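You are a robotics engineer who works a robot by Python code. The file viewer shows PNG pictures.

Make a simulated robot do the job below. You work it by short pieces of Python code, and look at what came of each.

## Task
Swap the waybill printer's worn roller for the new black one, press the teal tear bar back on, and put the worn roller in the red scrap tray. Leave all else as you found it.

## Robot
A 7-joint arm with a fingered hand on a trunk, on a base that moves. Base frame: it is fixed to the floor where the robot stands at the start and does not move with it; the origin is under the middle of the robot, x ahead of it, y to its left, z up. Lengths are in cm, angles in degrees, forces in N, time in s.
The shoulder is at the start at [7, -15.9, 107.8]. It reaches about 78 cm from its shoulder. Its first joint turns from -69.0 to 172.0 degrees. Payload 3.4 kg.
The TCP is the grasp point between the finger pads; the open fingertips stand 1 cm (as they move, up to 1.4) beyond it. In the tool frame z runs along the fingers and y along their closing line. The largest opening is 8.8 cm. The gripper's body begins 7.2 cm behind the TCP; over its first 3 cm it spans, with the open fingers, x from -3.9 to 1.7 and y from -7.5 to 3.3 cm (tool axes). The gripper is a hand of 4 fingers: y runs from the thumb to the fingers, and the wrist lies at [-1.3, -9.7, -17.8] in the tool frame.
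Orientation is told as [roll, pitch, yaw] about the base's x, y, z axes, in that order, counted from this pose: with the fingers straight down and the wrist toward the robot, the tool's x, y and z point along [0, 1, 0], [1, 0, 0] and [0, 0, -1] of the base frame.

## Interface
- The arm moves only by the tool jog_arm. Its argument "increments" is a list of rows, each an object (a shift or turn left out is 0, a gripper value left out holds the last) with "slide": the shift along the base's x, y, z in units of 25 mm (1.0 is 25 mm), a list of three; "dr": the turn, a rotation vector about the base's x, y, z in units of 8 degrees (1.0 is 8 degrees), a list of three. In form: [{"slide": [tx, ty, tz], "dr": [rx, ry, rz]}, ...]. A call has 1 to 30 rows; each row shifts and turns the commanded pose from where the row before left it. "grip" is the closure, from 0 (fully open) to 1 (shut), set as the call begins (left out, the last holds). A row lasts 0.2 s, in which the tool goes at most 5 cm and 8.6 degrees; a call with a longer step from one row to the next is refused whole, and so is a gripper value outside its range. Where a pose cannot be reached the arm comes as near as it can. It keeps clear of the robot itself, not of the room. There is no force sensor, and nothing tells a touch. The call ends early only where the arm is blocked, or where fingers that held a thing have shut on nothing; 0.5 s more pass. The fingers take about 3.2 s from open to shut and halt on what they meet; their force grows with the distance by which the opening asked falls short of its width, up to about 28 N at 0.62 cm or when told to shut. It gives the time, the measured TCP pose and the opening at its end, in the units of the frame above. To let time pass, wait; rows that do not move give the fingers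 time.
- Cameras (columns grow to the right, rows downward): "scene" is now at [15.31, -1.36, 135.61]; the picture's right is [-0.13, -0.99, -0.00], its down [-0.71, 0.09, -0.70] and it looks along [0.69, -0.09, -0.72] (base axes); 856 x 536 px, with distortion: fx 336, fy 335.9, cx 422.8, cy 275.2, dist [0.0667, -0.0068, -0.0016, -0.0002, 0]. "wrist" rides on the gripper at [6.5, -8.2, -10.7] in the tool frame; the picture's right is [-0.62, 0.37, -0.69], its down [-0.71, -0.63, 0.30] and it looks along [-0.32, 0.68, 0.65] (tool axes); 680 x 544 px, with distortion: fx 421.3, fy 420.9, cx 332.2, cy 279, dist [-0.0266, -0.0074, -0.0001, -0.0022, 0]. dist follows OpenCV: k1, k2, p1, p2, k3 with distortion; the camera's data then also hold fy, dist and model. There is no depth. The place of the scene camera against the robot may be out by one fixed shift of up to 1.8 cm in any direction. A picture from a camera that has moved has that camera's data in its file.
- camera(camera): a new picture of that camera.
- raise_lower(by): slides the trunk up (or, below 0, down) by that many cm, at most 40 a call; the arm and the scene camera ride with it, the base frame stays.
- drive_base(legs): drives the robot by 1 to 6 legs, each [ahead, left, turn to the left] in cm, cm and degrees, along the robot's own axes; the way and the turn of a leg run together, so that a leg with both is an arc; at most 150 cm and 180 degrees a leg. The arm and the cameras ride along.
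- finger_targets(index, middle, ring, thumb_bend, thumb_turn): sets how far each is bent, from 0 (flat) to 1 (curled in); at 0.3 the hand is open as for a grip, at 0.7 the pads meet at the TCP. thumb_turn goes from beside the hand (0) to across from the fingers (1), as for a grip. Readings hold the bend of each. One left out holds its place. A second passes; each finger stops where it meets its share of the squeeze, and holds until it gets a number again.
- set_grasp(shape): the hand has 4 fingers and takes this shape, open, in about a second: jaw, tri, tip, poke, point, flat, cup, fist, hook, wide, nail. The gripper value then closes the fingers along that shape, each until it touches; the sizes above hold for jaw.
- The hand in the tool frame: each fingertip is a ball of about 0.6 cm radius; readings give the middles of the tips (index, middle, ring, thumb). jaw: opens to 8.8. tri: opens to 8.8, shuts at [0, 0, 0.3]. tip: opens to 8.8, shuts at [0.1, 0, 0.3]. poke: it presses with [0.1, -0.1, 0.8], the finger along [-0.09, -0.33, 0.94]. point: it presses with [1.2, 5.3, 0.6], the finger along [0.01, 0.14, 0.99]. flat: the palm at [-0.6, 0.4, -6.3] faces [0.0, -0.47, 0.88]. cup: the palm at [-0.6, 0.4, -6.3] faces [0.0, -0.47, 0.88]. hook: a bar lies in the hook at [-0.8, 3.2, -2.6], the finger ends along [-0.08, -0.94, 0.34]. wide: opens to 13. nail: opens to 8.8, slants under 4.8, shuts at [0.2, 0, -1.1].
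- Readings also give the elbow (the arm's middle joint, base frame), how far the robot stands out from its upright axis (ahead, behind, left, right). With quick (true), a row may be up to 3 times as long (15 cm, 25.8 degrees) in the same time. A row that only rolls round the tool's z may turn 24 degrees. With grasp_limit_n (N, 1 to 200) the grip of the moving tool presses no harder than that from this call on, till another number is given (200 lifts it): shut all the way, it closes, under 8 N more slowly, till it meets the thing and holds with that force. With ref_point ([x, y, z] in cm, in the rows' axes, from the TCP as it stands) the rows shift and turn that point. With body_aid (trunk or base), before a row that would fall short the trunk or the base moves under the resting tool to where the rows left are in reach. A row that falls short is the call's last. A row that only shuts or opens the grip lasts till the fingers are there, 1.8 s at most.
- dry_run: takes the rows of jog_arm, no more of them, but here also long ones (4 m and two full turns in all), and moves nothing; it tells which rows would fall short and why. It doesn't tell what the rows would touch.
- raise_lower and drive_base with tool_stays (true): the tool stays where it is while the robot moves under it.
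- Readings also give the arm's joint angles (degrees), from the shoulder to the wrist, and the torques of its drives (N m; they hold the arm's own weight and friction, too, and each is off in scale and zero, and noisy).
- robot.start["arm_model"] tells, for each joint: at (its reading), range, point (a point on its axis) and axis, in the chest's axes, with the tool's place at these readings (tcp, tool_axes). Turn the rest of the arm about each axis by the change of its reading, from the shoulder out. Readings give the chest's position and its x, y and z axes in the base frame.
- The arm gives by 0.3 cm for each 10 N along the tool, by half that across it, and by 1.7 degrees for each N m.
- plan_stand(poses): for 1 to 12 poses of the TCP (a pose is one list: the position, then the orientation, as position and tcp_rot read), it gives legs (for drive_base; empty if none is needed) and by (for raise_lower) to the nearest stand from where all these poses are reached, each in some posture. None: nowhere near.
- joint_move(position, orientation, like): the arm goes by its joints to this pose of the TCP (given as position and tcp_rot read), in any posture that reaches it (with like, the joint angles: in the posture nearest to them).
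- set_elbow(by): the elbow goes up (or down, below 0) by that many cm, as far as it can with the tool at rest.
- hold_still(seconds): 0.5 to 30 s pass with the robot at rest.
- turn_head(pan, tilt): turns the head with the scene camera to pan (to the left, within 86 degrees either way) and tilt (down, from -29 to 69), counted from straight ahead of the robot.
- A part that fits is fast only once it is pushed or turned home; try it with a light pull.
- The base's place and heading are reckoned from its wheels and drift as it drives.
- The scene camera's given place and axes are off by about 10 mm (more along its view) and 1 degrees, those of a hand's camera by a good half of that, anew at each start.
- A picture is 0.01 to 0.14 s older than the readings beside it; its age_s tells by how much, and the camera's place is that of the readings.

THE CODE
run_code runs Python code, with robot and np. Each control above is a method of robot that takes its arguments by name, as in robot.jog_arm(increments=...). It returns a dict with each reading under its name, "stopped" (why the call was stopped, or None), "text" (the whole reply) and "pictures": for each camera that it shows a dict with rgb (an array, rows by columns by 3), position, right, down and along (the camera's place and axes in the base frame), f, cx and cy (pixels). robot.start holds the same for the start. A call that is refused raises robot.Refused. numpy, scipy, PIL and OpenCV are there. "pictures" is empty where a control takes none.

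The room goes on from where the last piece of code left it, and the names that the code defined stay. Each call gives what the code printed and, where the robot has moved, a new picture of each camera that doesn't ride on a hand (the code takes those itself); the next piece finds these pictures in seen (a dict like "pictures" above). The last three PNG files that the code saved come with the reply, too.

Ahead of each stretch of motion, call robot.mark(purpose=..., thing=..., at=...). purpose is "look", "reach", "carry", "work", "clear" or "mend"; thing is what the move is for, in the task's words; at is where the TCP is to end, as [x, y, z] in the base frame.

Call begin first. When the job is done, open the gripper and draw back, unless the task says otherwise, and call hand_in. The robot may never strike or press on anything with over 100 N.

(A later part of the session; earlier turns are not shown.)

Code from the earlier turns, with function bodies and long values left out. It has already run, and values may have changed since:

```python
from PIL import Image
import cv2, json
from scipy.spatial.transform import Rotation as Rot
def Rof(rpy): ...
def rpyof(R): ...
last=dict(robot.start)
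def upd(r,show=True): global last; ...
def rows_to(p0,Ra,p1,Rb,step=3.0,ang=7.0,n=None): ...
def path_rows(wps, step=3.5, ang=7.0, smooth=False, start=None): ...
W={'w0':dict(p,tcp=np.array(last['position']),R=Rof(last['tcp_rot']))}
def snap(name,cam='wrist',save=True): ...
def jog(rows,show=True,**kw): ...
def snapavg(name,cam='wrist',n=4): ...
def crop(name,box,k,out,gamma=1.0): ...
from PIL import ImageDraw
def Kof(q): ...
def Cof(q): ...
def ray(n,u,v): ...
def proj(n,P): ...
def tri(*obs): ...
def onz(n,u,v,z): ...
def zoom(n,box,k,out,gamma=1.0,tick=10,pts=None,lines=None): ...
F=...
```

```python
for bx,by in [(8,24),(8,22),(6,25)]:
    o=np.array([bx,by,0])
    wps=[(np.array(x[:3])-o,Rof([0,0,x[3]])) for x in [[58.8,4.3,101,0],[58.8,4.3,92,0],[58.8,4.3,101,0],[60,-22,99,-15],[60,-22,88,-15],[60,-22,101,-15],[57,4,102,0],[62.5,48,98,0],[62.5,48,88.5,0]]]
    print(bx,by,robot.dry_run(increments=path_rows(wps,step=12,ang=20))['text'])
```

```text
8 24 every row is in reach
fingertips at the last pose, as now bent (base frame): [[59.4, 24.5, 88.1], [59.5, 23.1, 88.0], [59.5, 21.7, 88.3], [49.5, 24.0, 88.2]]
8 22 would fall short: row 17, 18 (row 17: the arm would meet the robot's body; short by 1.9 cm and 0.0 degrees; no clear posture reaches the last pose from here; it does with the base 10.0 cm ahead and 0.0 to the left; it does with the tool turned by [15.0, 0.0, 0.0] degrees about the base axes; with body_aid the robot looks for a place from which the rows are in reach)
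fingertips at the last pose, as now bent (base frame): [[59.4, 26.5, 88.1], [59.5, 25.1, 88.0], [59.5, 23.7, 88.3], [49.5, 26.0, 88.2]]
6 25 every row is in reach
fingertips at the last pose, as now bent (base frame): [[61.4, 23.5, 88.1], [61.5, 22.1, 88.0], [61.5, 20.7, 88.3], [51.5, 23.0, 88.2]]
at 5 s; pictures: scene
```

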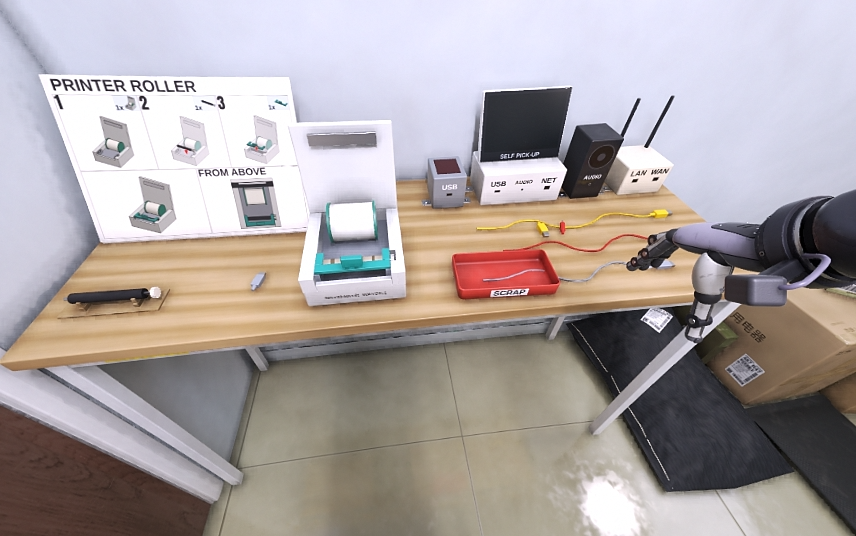

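```python
robot.mark(purpose='reach',thing='teal tear bar',at=[47,-6,105])
r=upd(robot.drive_base(legs=[[9,26,0]]))
print(r['text'])
snapavg('w3'); snapavg('s2','scene')
Image.fromarray(W['w3']['rgb']).save('w3.png')
```

```text
{'stopped': None, 'clock': 7.6, 'position': [47.39, -5.17, 105.12], 'tcp_rot': [-0.1, 0.0, 0.5], 'width': 8.77, 'bend': [0.3, 0.3, 0.3, 0.3, 0.97], 'joint angles': [139.3, 98.0, 77.0, 125.4, 88.1, 90.3, -152.4], 'elbow': [15.79, -17.57, 106.5]}
clock: 7.6
position: [47.39, -5.17, 105.12]
tcp_rot: [-0.1, 0.0, 0.5]
width: 8.77
shape: jaw
bend: [0.3, 0.3, 0.3, 0.3, 0.97]
fingertips: [[0.47, 4.82, 0.15], [-0.96, 5.05, 0.25], [-2.37, 5.0, 0.03], [-0.07, -4.93, 0.05]]
joint angles: [139.3, 98.0, 77.0, 125.4, 88.1, 90.3, -152.4]
joint torques: [2.94, -9.72, 2.69, -1.45, -0.28, -0.44, 0.01]
elbow: [15.79, -17.57, 106.5]
trunk travel left (down, up): [-70.0, 14.0]
robot x, y, heading: [9.57, 26.36, 0.7]
stands out: [44.6, 25.1, 24.9, 50.4]
chest position: [9.08, 26.34, 107.66]
chest axes: [[1.0, 0.0062, -0.0001], [-0.0062, 1.0, 0.0011], [0.0001, -0.0011, 1.0]]
head pan, tilt: [-7.3, 45.7]
at 8 s; pictures: scene, w3.png
```

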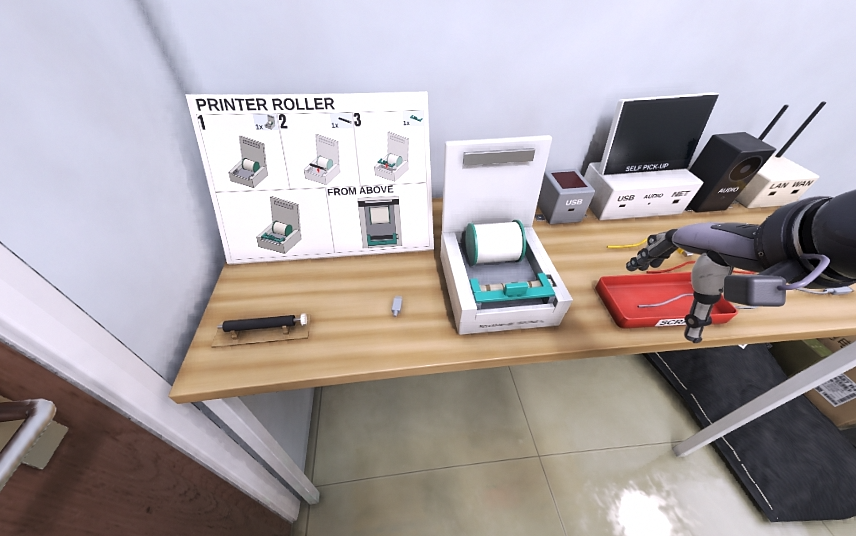

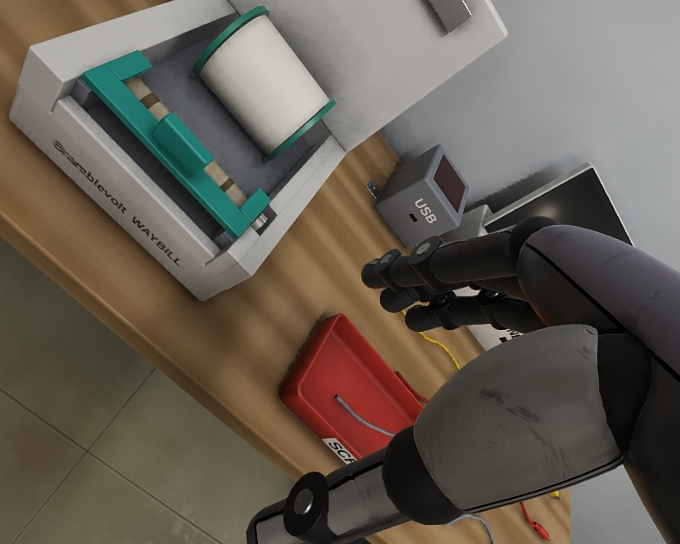

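```python
robot.mark(purpose='reach',thing='teal tear bar',at=[58.8,4.6,95.2])
upd(robot.set_grasp(shape='tri'))
print(last['fingertips'])
jog(path_rows([([55,3.5,102],Rof([0,0,0]))],step=2.2),grip=0.6)
print(last['fingertips'])
snapavg('w4'); Image.fromarray(W['w4']['rgb']).save('w4.png')
```

```text
{'stopped': None, 'clock': 8.5, 'position': [47.43, -5.2, 104.99], 'tcp_rot': [0.0, 0.0, 0.5], 'width': 8.64, 'bend': [0.31, 0.3, 0.92, 0.3, 0.97], 'joint angles': [139.3, 98.0, 77.0, 125.4, 88.1, 90.3, -152.5], 'elbow': [15.79, -17.57, 106.5]}
[[0.69, 4.85, 0.26], [-0.73, 5.04, 0.32], [-2.08, -0.48, -4.22], [-0.07, -4.93, 0.05]]
{'stopped': None, 'clock': 10.3, 'position': [54.87, 3.48, 102.1], 'tcp_rot': [0.0, 0.2, -0.2], 'width': 3.52, 'bend': [0.54, 0.54, 0.95, 0.53, 1.0], 'joint angles': [132.0, 77.2, 68.9, 122.5, 82.0, 76.2, -133.5], 'elbow': [23.49, -16.0, 113.05]}
[[0.77, 2.33, 0.27], [-0.7, 2.41, 0.33], [-2.07, -0.61, -4.65], [0.0, -2.37, 0.21]]
at 10 s; pictures: scene, w4.png
```

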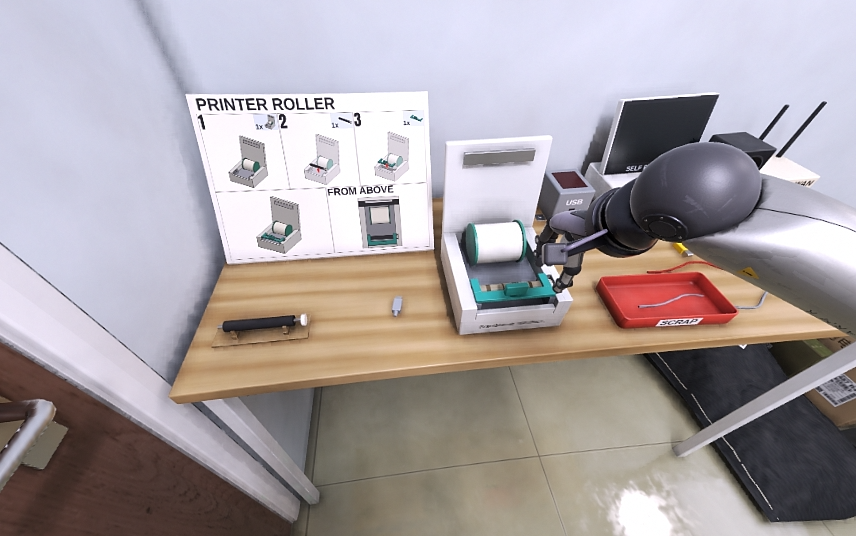

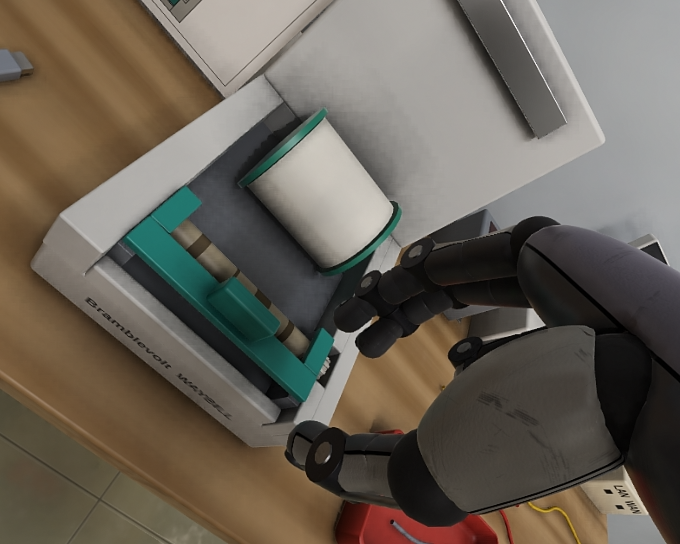

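```python
def tipsw(n): q=W[n]; return q['tcp']+q['tips']@q['R'].T
print(proj('w4',tipsw('w4')),proj('w3',tipsw('w3')))
for n in ['w0','w1','w3','w4']:
    q=W[n]; print(n,(q['R'].T@(q['position']-q['tcp'])).round(2),(q['R'].T@Cof(q)).T.round(4).tolist())
zoom('w3',(0,20,300,310),5,'c1.png',0.7)
zoom('w4',(20,170,400,480),4,'c2.png',0.6,pts=tipsw('w4'))
zoom('s2',(435,200,600,340),9,'c3.png',1.2,pts=tipsw('w4'))
```

```text
[[328.14118383 299.82580346]
 [350.74963977 324.53332899]
 [469.35073109 390.41719193]
 [288.69857677 414.8882403 ]] [[356.2091959  270.10824463]
 [375.79573081 290.85429646]
 [397.6262337  312.20111894]
 [252.89413448 503.42346372]]
w0 [  6.47  -8.2  -10.74] [[-0.6215, 0.3651, -0.6932], [-0.7132, -0.6299, 0.3076], [-0.3243, 0.6855, 0.6518]]
w1 [  6.59  -8.09 -10.82] [[-0.6203, 0.3683, -0.6925], [-0.7144, -0.6297, 0.305], [-0.3238, 0.684, 0.6537]]
w3 [  6.63  -8.05 -10.78] [[-0.6231, 0.3676, -0.6904], [-0.7124, -0.6311, 0.3069], [-0.3229, 0.6831, 0.6551]]
w4 [  6.52  -8.23 -10.73] [[-0.6201, 0.3688, -0.6924], [-0.7145, -0.6299, 0.3043], [-0.324, 0.6835, 0.6541]]
at 10 s; pictures: c1.png, c2.png, c3.png
```

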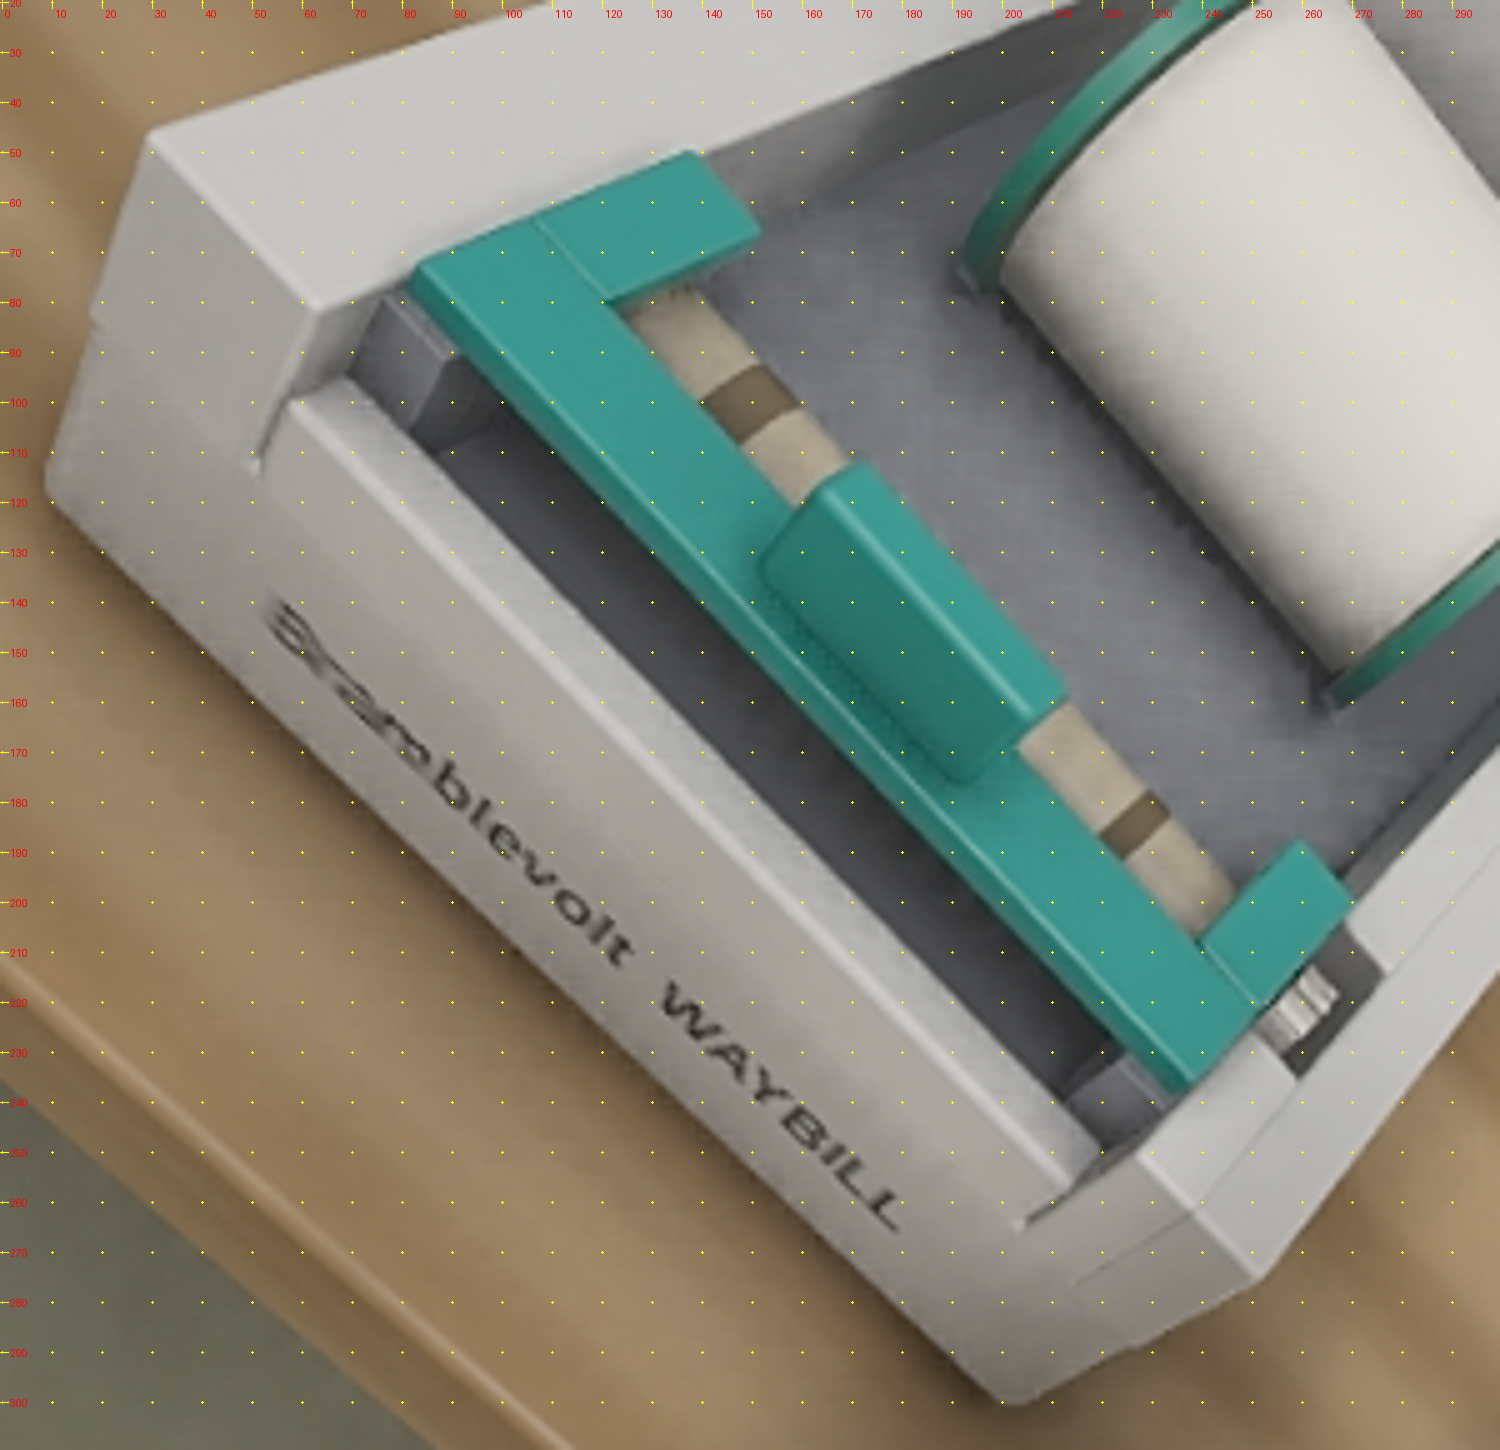

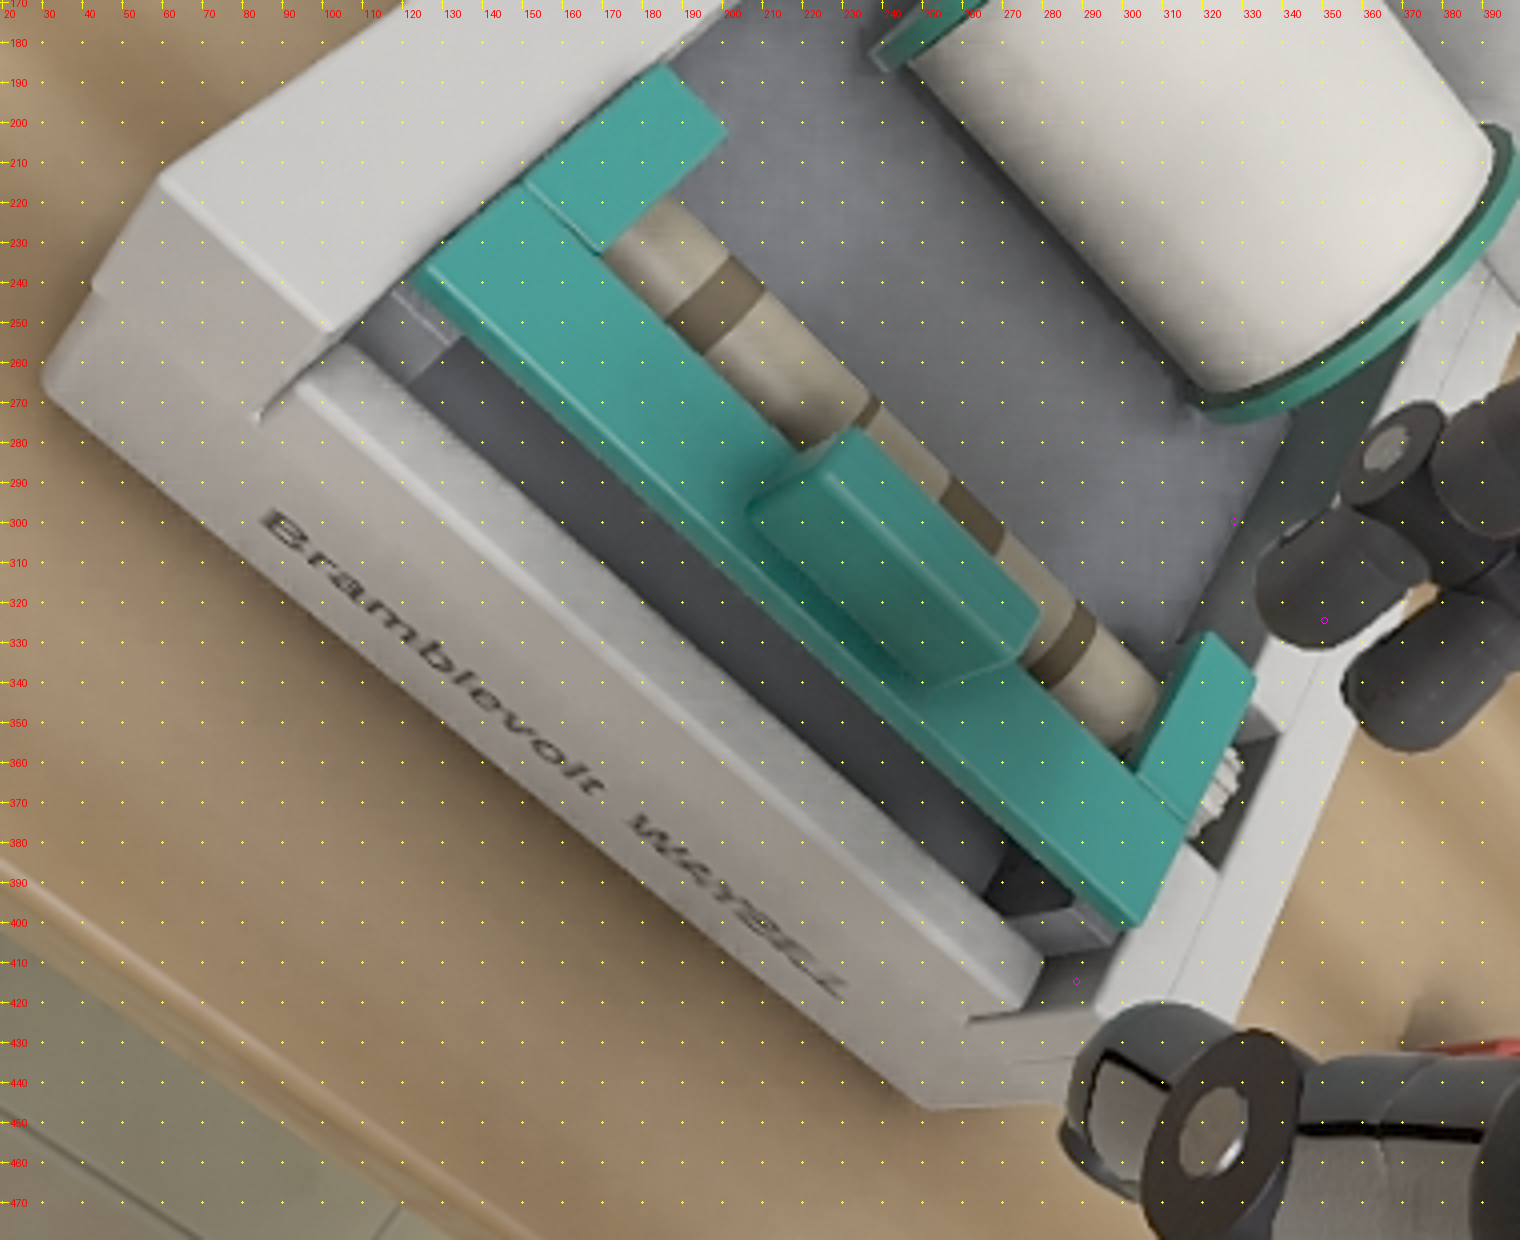

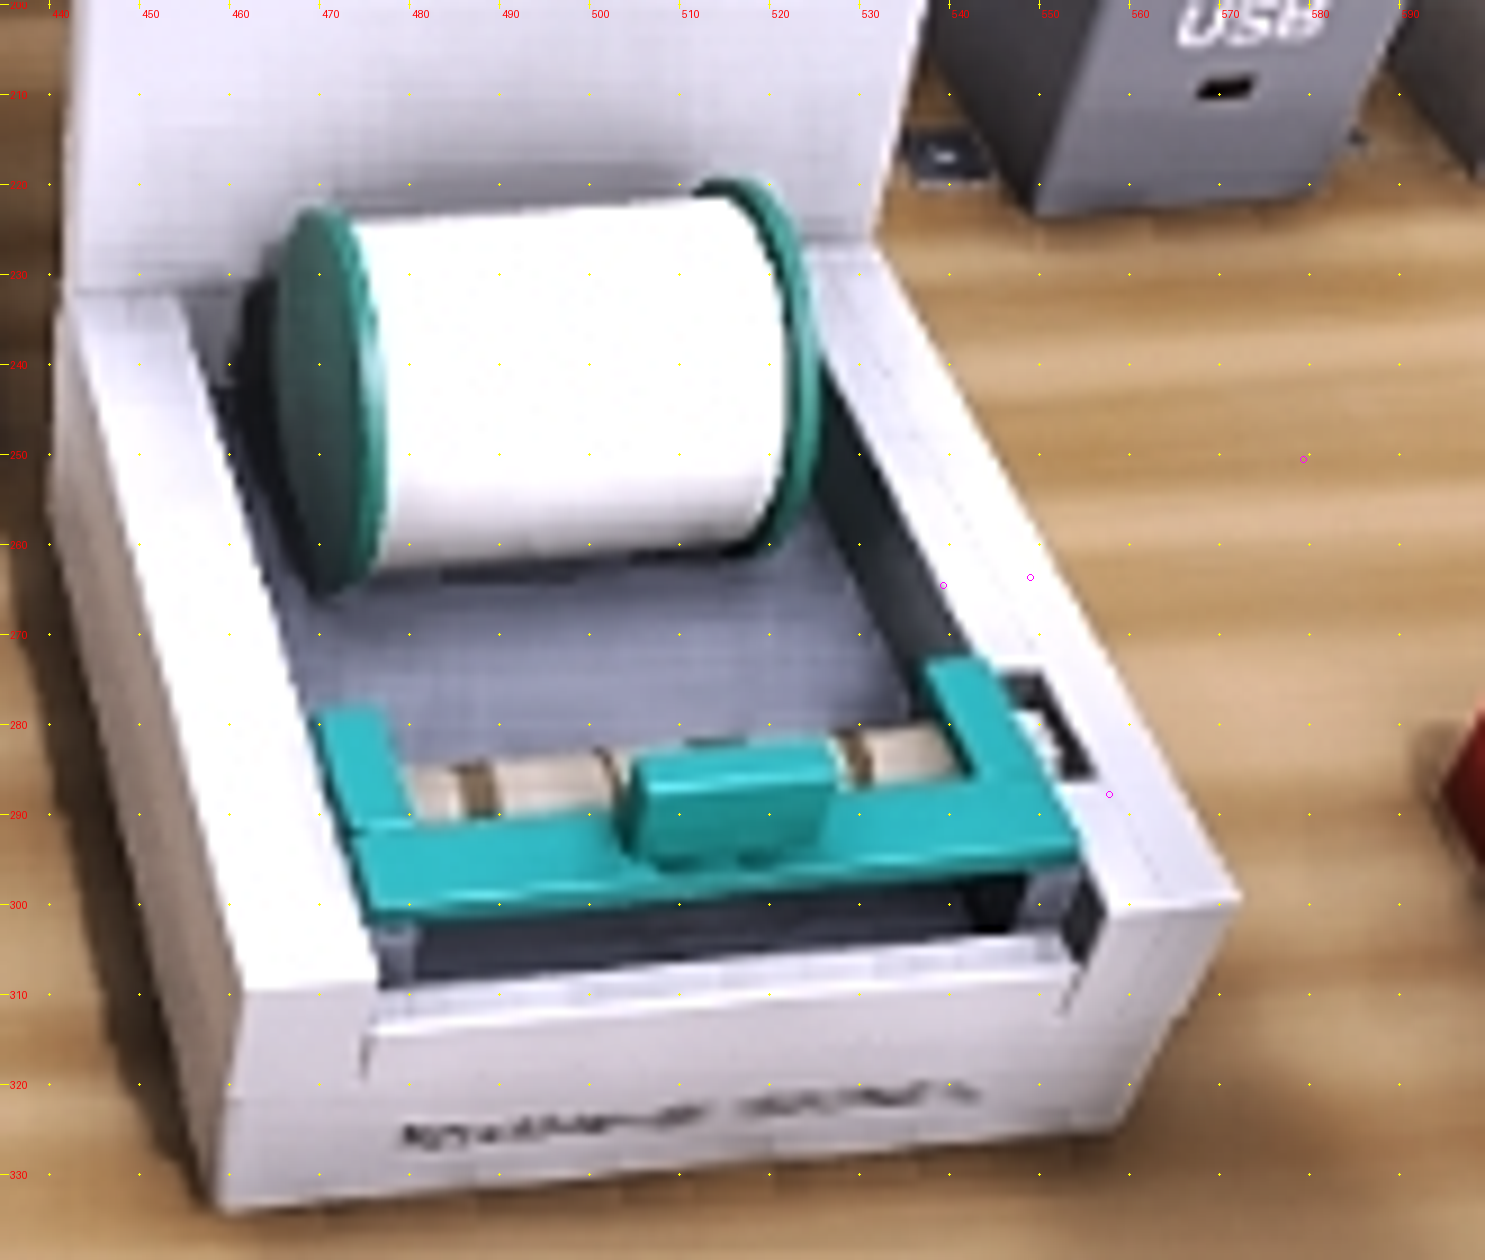

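```python
snapavg('s3','scene')
zoom('w3',(350,235,460,345),10,'c1.png',0.5)
a=zoom('w3',(230,460,340,544),8,'c2.png',0.5)
b=zoom('s3',(525,235,595,300),12,'c2.png',0.6,pts=tipsw('w4'))
def hcat(ims,out):
    im=Image.new('RGB',(sum(i.width for i in ims),max(i.height for i in ims))); x=0
    for i in ims: im.paste(i,(x,0)); x+=i.width
    im.save(out)
hcat([a,b],'c2.png')
a=zoom('w4',(325,280,405,365),10,'c3.png',0.5); b=zoom('w4',(275,405,355,490),10,'c3.png',0.5); hcat([a,b],'c3.png')
```

```text
at 10 s; pictures: c1.png, c2.png, c3.png
```

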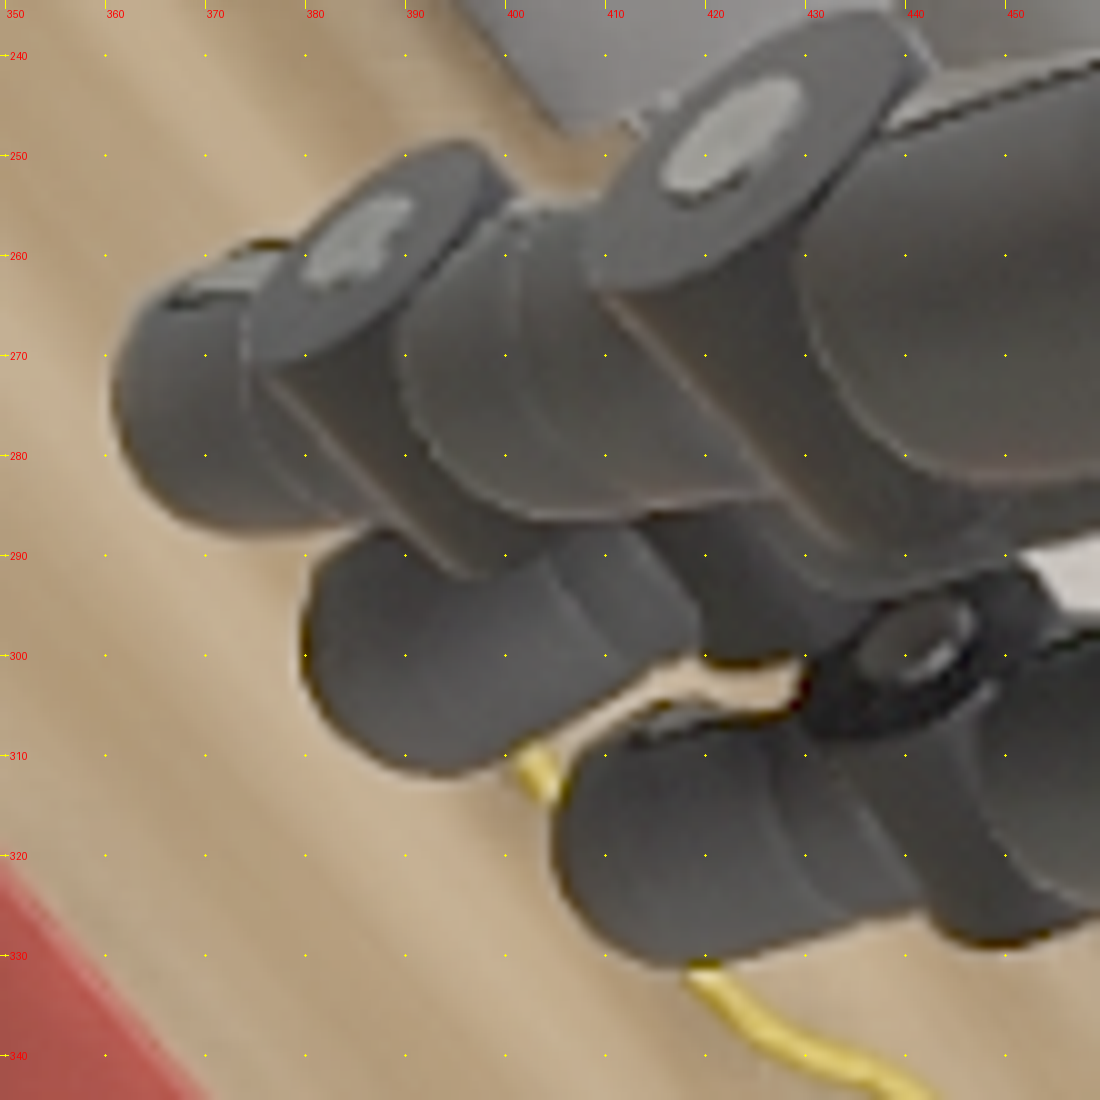

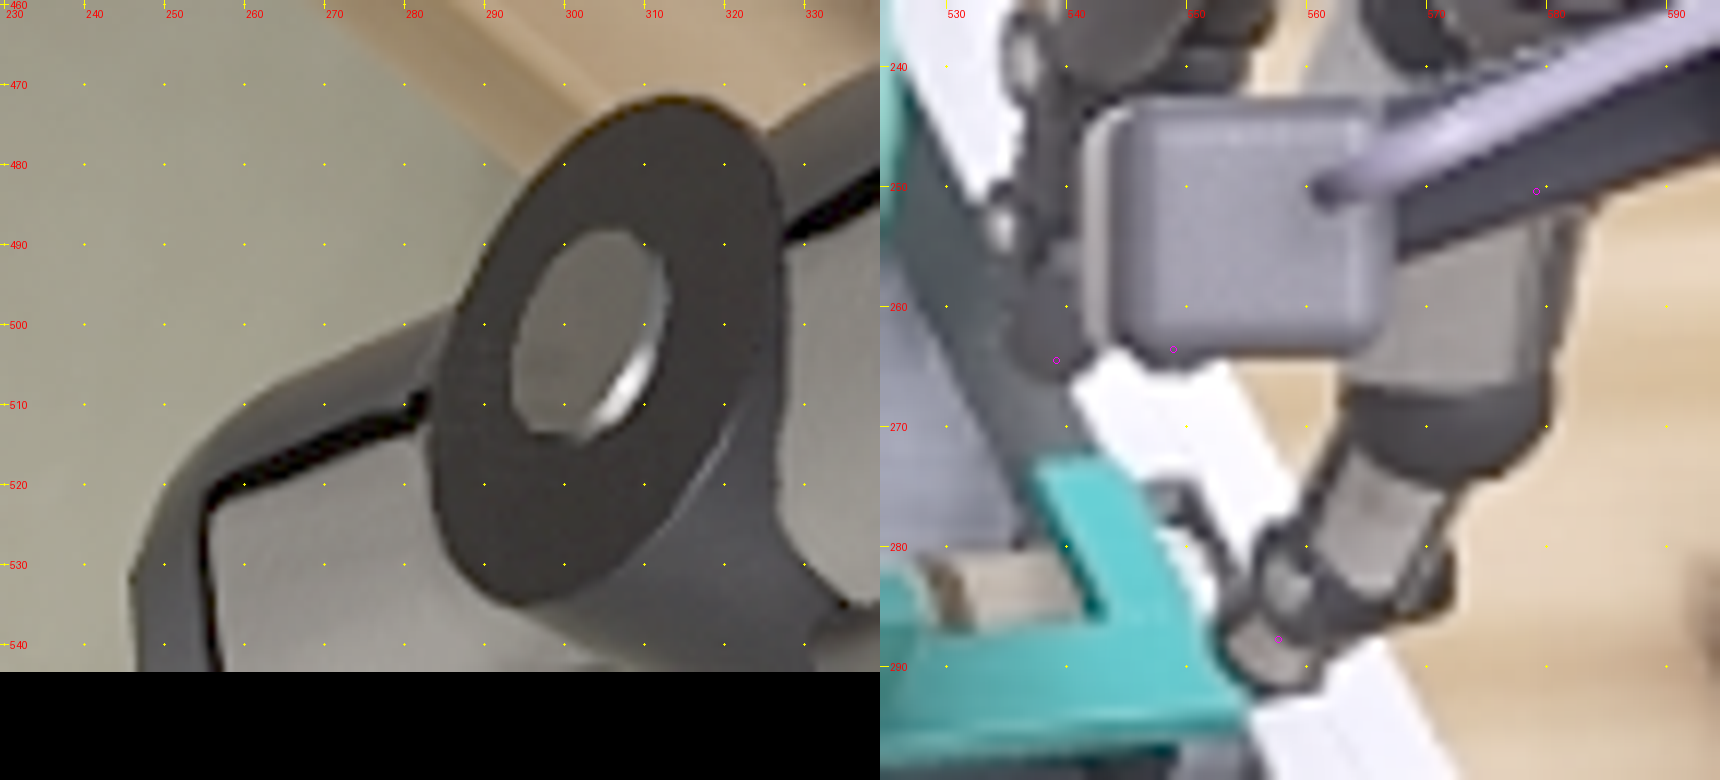

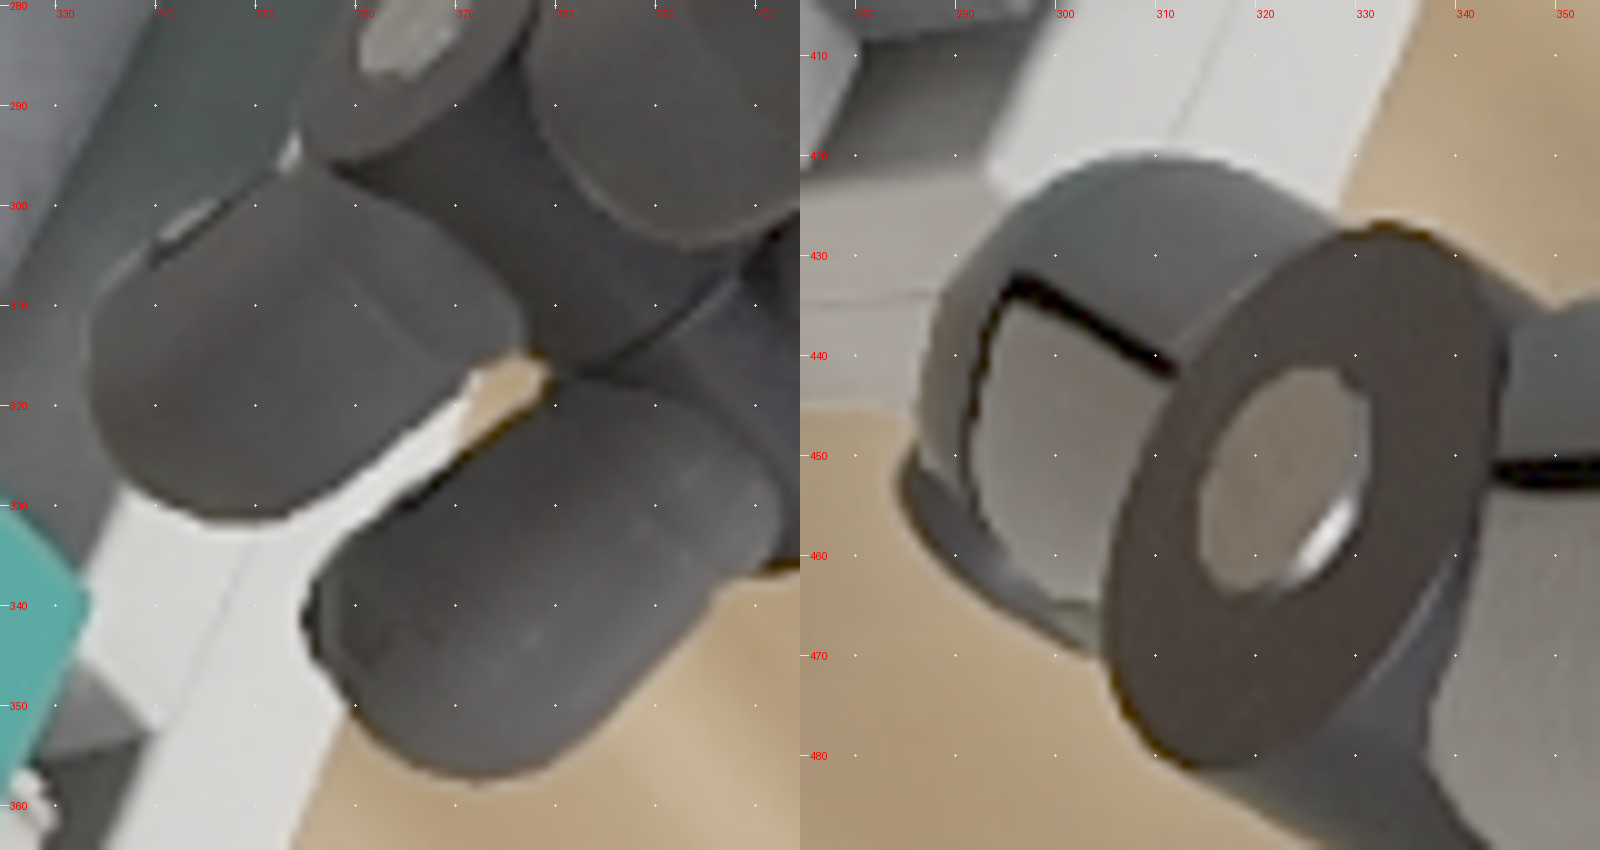

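```python
from scipy.optimize import least_squares
from scipy.sparse import lil_matrix
add={
'TLF':[('w3',29.5,46.5),('w4',59.3,213),('s2',461.7,309.8)],
'TLFi':[('w3',63,81),('w4',101.5,252.5),('s2',476.5,308.5)],
'BLF':[('w3',8.5,118),('w4',30,266),('s2',459,334.3)],
'BRF':[('w3',202,301),('w4',251,446.5),('s2',558.5,324.7)],
'TRF':[('w3',251.5,275),('s2',572.5,299)],
'TRFi':[('w3',226.7,249),('w4',293.5,422),('s2',557.5,300.5)],
'TRB':[('s2',532,227)],
'barLB':[('w3',138,49.3),('w4',185,185),('s2',469.3,278.3)],
'barLBi':[('w3',152.2,65.6),('w4',201.6,202.5),('s2',476.8,277.7)],
'barRBi':[('w3',259.7,187),('w4',321.7,326.8),('s2',537,272.7)],
'barRB':[('w3',270.4,199.6),('w4',333.7,339),('s2',543.8,272.3)],
'barLF':[('w3',83.5,71.5),('w4',126,235),('s2',475.7,300.3)],
'barRF':[('w3',238,236),('w4',304.5,400.5),('s2',554.7,293.3)],
'barLi':[('w3',121,80),('w4',169,233),('s2',480.5,290.7)],
'barRi':[('w3',239.5,208),('w4',303.3,363),('s2',542.7,285.7)],
'tabLF':[('w3',163.3,116.3),('w4',225,287),('s2',505.7,287)],
'tabRF':[('w3',205.5,163),('w4',273.5,334.7),('s2',527.3,285.5)],
'tabLB':[('w3',172.5,112),('w4',233.5,276.5)],
'tabRB':[('w3',213.3,158),('w4',279.6,322.5)],
'frontL':[('w3',57.3,100.5),('w4',93.5,266.5),('s2',475.5,314.3)],
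'frontR':[('w3',213.5,257),('w4',274,421.5),('s2',554.5,306.5)],
'pockF':[('w3',259.3,235.5),('w4',324.5,387.3),('s2',556.2,286),('w1',295.3,180.5)],
'pockB':[('w3',276.7,214.3),('w4',339.5,352.5),('s2',550,274),('w1',307.5,166.3)],
'notchL':[('w3',50.5,113),('w4',84,274),('w1',136.7,78.3),('w0',351.3,191.5)],
'notchR':[('w3',203.5,264.5),('w4',261,424.5),('w1',251.3,203.7)],
}
F['frontR']=[o for o in F['frontR'] if o[0]!='w0']; F.pop('tabL'); F.pop('tabR')
for k,v in add.items(): F[k]=F.get(k,[])+v
TIP=[('w3',0,374.3,274.3,2),('w3',1,393.5,298.2,2),('w3',2,418,318,2),('w3',3,273,533,4),('w4',0,348.3,316.5,2),('w4',1,372,341.8,2),('w4',3,309.5,443,2.5),
('s3',0,539,262.2,.8),('s3',1,549.3,261,.8),('s3',3,557.3,287.7,.8)]
tn=np.array([6.5,-8.2,-10.73]); Cn=Rot.from_matrix(np.array([W[n]['R'].T@Cof(W[n]) for n in ['w0','w1','w2','w3','w4']])).mean().as_matrix()
def keepraw():
    for n,q in W.items():
        if 'rawp' not in q: q['rawp']=np.array(q['position'],float); q['rawC']=Cof(q)
keepraw()
# automatic matches
sift=cv2.SIFT_create(contrastThreshold=0.02)
def feats(n):
    q=W[n]
    if 'kp' not in q:
        g=cv2.cvtColor(q['rgb'],cv2.COLOR_RGB2GRAY); m=np.full(g.shape,255,np.uint8)
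        if n[0]=='w': cv2.fillPoly(m,[np.array([(325,300),(420,225),(540,205),(680,260),(680,544),(235,544),(275,410),(380,415),(350,360)])],0)
        k,d=sift.detectAndCompute(g,m); q['kp']=np.array([x.pt for x in k])-0.25; q['des']=d
    return q['kp'],q['des']
def match(a,b,maxn=40):
    ka,da=feats(a); kb,db=feats(b); ms=cv2.BFMatcher().knnMatch(da,db,k=2)
    ms=sorted([m for m,n in ms if m.distance<0.7*n.distance],key=lambda m:m.distance); out=[]
    for m in ms:
        o=[(a,*ka[m.queryIdx]),(b,*kb[m.trainIdx])]; X,e=tri(*o); d=(X-W[a]['position'])@W[a]['along']
        if 8<d<250 and e[0]/d*420<6 and all(np.hypot(o[0][1]-p[0][1],o[0][2]-p[0][2])>10 for p in out): out.append(o)
    return out[:maxn]
AUTO=[]
for a,b in [('w0','w1'),('w1','w2'),('w1','w3'),('w3','w4'),('w2','w3'),('w0','w4'),('w1','w4'),('s1','s2')]:
    m=match(a,b,25); print(a,b,len(m)); AUTO+=m
OLD={'w0','w1','w2','s1'}
def setcam(n,p,C):
    q=W[n]; q['position']=p; q['right'],q['down'],q['along']=C.T
rv=lambda v:Rot.from_rotvec(v,degrees=True).as_matrix()
def toolraw(n):
    q=W[n]; Ra=q['rawC']@Cn.T; pa=q['rawp']-Ra@tn
    return pa,Ra
def apply(n,g,e=np.zeros(6)):
    q=W[n]
    if n[0]=='w':
        pa,Ra=toolraw(n); pa=pa+e[:3]; Ra=rv(e[3:])@Ra
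        q['tcpc']=pa; q['Rc']=Ra
        p=pa+Ra@(tn+g[0:3]); C=Ra@rv(g[3:6])@Cn
    else:
        p=q['rawp']+g[6:9]+e[:3]; C=rv(e[3:])@rv(g[9:12])@q['rawC']
    if n in OLD:
        Rz=rv([0,0,g[14]]); p=Rz@p+[g[12],g[13],0]; C=Rz@C
    setcam(n,p,C)
def BA(extra=None):
    global G,PT
    keepraw()
    tracks=list(F.values())+AUTO; names=sorted({o[0] for t in tracks for o in t}|{t[0] for t in TIP}); keys=list(F)
    X0=np.array([tri(*t)[0] for t in tracks]); nc=len(names)
    ob={n:[(i,o[1],o[2]) for i,t in enumerate(tracks) for o in t if o[0]==n] for n in names}
    gs=np.array([.5]*3+[.5]*3+[.9]*3+[.8]*3+[.7,.7,.6])
    def res(x):
        g=x[:15]; E=x[15:15+6*nc].reshape(-1,6); X=x[15+6*nc:].reshape(-1,3); r=[]
        for n,e in zip(names,E):
            apply(n,g,e)
            if ob[n]:
                o=np.array(ob[n]); d=((proj(n,X[o[:,0].astype(int)])-o[:,1:])/0.5).ravel(); r.append(np.sign(d)*np.sqrt(4*np.log1p(d*d/4)))
        for n,i,u,v,s in TIP:
            q=W[n]; P=q['tcpc']+q['Rc']@q['tips'][i] if n[0]=='w' else tipsw(n)[i]
            r.append((proj(n,P)[0]-[u,v])/s)
        r.append(g/gs); r.append((E/np.array([.06]*3+[.1]*3)).ravel())
        if extra: r.append(extra(dict(zip(keys,X))))
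        return np.concatenate(r)
    x0=np.concatenate([globals().get('G',np.zeros(15)),np.zeros(6*nc),X0.ravel()])
    s=least_squares(res,x0,max_nfev=25); r=res(s.x); G=s.x[:15]
    PT=dict(zip(keys,s.x[15+6*nc:].reshape(-1,3)))
    sd=np.sqrt(np.diag(np.linalg.pinv(s.jac.T@s.jac)))
    for n in W:
        if n not in names: apply(n,G)
    print('cost',s.cost,len(r),len(x0)); print('G',G.round(2)); print('sd',sd[:15].round(2))
    for n,e in zip(names,s.x[15:15+6*nc].reshape(-1,6)): print(n,e.round(2))
    for n,i,u,v,_ in TIP:
        q=W[n]; P=q['tcpc']+q['Rc']@q['tips'][i] if n[0]=='w' else tipsw(n)[i]; print(n,i,(proj(n,P)[0]-[u,v]).round(1),end='; ')
    print()
    for j,k in enumerate(keys): print(k,PT[k].round(2),sd[15+6*nc+3*j:][:3].round(2))
def lev(P): return np.array([P['barLB'][2]-P['barRB'][2],P['TLF'][2]-P['TRF'][2],P['TRB'][2]-P['TRF'][2],P['notchL'][2]-P['notchR'][2]])/0.06
import time; t0=time.time(); BA(lev); print(time.time()-t0)
```

```text
w0 w1 10
w1 w2 10
w1 w3 25
w3 w4 9
w2 w3 5
w0 w4 7
w1 w4 10
s1 s2 25
cost 171.9026100948625 721 444
G [ 0.63  0.73  0.85  0.33 -0.02  0.5   1.38 -1.13 -1.47 -0.39  0.76  0.8
  0.27  0.5   0.1 ]
sd [0.08 0.09 0.1  0.16 0.13 0.14 0.22 0.22 0.23 0.2  0.29 0.19 0.08 0.12
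 0.11]
s1 [ 0.    0.02 -0.03  0.07  0.04  0.08]
s2 [-0.   -0.01  0.01 -0.06 -0.02 -0.06]
s3 [ 0.   -0.01  0.01 -0.02 -0.01 -0.01]
w0 [ 0.02 -0.02  0.04 -0.01  0.01 -0.02]
w1 [-0.03  0.02 -0.03  0.06 -0.01 -0.01]
w2 [ 0.01 -0.02  0.01  0.01  0.06 -0.04]
w3 [-0.04 -0.05 -0.01 -0.04 -0.05  0.06]
w4 [ 0.04  0.06 -0.   -0.04 -0.01 -0.01]
w3 0 [0.4 2.3]; w3 1 [ 0.9 -0.3]; w3 2 [-1.1  1.9]; w3 3 [ 2.8 -0.2]; w4 0 [-1.1 -1.5]; w4 1 [-1.6 -1.7]; w4 3 [ 0.7 -0.8]; s3 0 [-0.   0.1]; s3 1 [-0.2  0.4]; s3 3 [ 0.4 -0.7]; 
TLF [57.21 14.12 92.61] [0.12 0.09 0.14]
TLFi [57.19 11.77 92.62] [0.12 0.09 0.14]
BLF [57.18 13.95 85.81] [0.13 0.1  0.15]
BRF [57.43 -3.55 85.88] [0.14 0.11 0.17]
TRF [57.41 -3.65 92.65] [0.13 0.1  0.14]
TRFi [57.25 -1.26 92.84] [0.12 0.1  0.14]
TRB [76.1  -3.29 92.69] [0.24 0.13 0.15]
TLB [75.66 14.35 92.89] [0.35 0.12 0.22]
barLB [63.05 11.72 93.12] [0.13 0.09 0.14]
barLBi [63.04 10.48 93.13] [0.14 0.09 0.14]
barRBi [63.21  0.13 93.1 ] [0.14 0.1  0.14]
barRB [63.21 -1.05 93.12] [0.13 0.1  0.14]
barLF [58.42 11.66 93.08] [0.12 0.09 0.14]
barRF [58.54 -1.13 93.1 ] [0.12 0.1  0.14]
frontL [57.17 11.62 91.05] [0.12 0.09 0.14]
frontR [57.36 -1.19 91.09] [0.12 0.1  0.14]
barLi [60.18 10.45 93.07] [0.13 0.09 0.15]
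barRi [6.032e+01 8.000e-02 9.308e+01] [0.14 0.1  0.15]
tabLF [58.87  6.97 95.1 ] [0.13 0.09 0.14]
tabRF [58.86  3.53 95.13] [0.13 0.09 0.14]
tabLB [59.71  6.94 95.03] [0.13 0.09 0.15]
tabRB [59.81  3.51 94.93] [0.13 0.09 0.14]
pockF [60.39 -2.27 92.66] [0.13 0.1  0.15]
pockB [63.18 -2.22 92.62] [0.15 0.1  0.15]
notchL [57.17 11.68 89.64] [0.12 0.09 0.14]
notchR [57.33 -1.25 89.67] [0.12 0.1  0.14]
9.897093057632446
at 10 s; pictures: none, as the robot has not moved
```

```python
def look(name,cam='wrist',n=4,save=True):
    snapavg(name,cam,n); keepraw(); apply(name,G)
    if save: Image.fromarray(W[name]['rgb']).save(name+'.png')
    q=W[name]
    if cam=='wrist': print(name,'tool from cam',q['tcpc'].round(2),rpyof(q['Rc']).round(2),'tips',q['tips'].tolist())
    return q
YAW=0.7
robot.mark(purpose='reach',thing='teal tear bar',at=[59.35,5.27,94.3])
jog(path_rows([([59.35,5.27,97.3],Rof([0,0,YAW]))],step=1.5))
look('w5',save=False)
zoom('w5',(0,170,420,544),3,'c1.png',0.6,tick=20,pts=np.array(list(PT.values())))
```

```text
{'stopped': None, 'clock': 12.1, 'position': [59.53, 5.23, 97.28], 'tcp_rot': [-0.1, -0.2, 0.8], 'width': 3.52, 'bend': [0.54, 0.54, 0.95, 0.53, 1.0], 'joint angles': [124.7, 69.4, 64.3, 116.5, 75.9, 65.4, -130.1], 'elbow': [27.37, -14.64, 113.64]}
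w5 tool from cam [59.49  5.43 97.36] [-0.12 -0.15  0.92] tips [[0.77, 2.33, 0.27], [-0.7, 2.41, 0.33], [-2.07, -0.61, -4.65], [0.0, -2.37, 0.21]]
at 12 s; pictures: scene, c1.png
```

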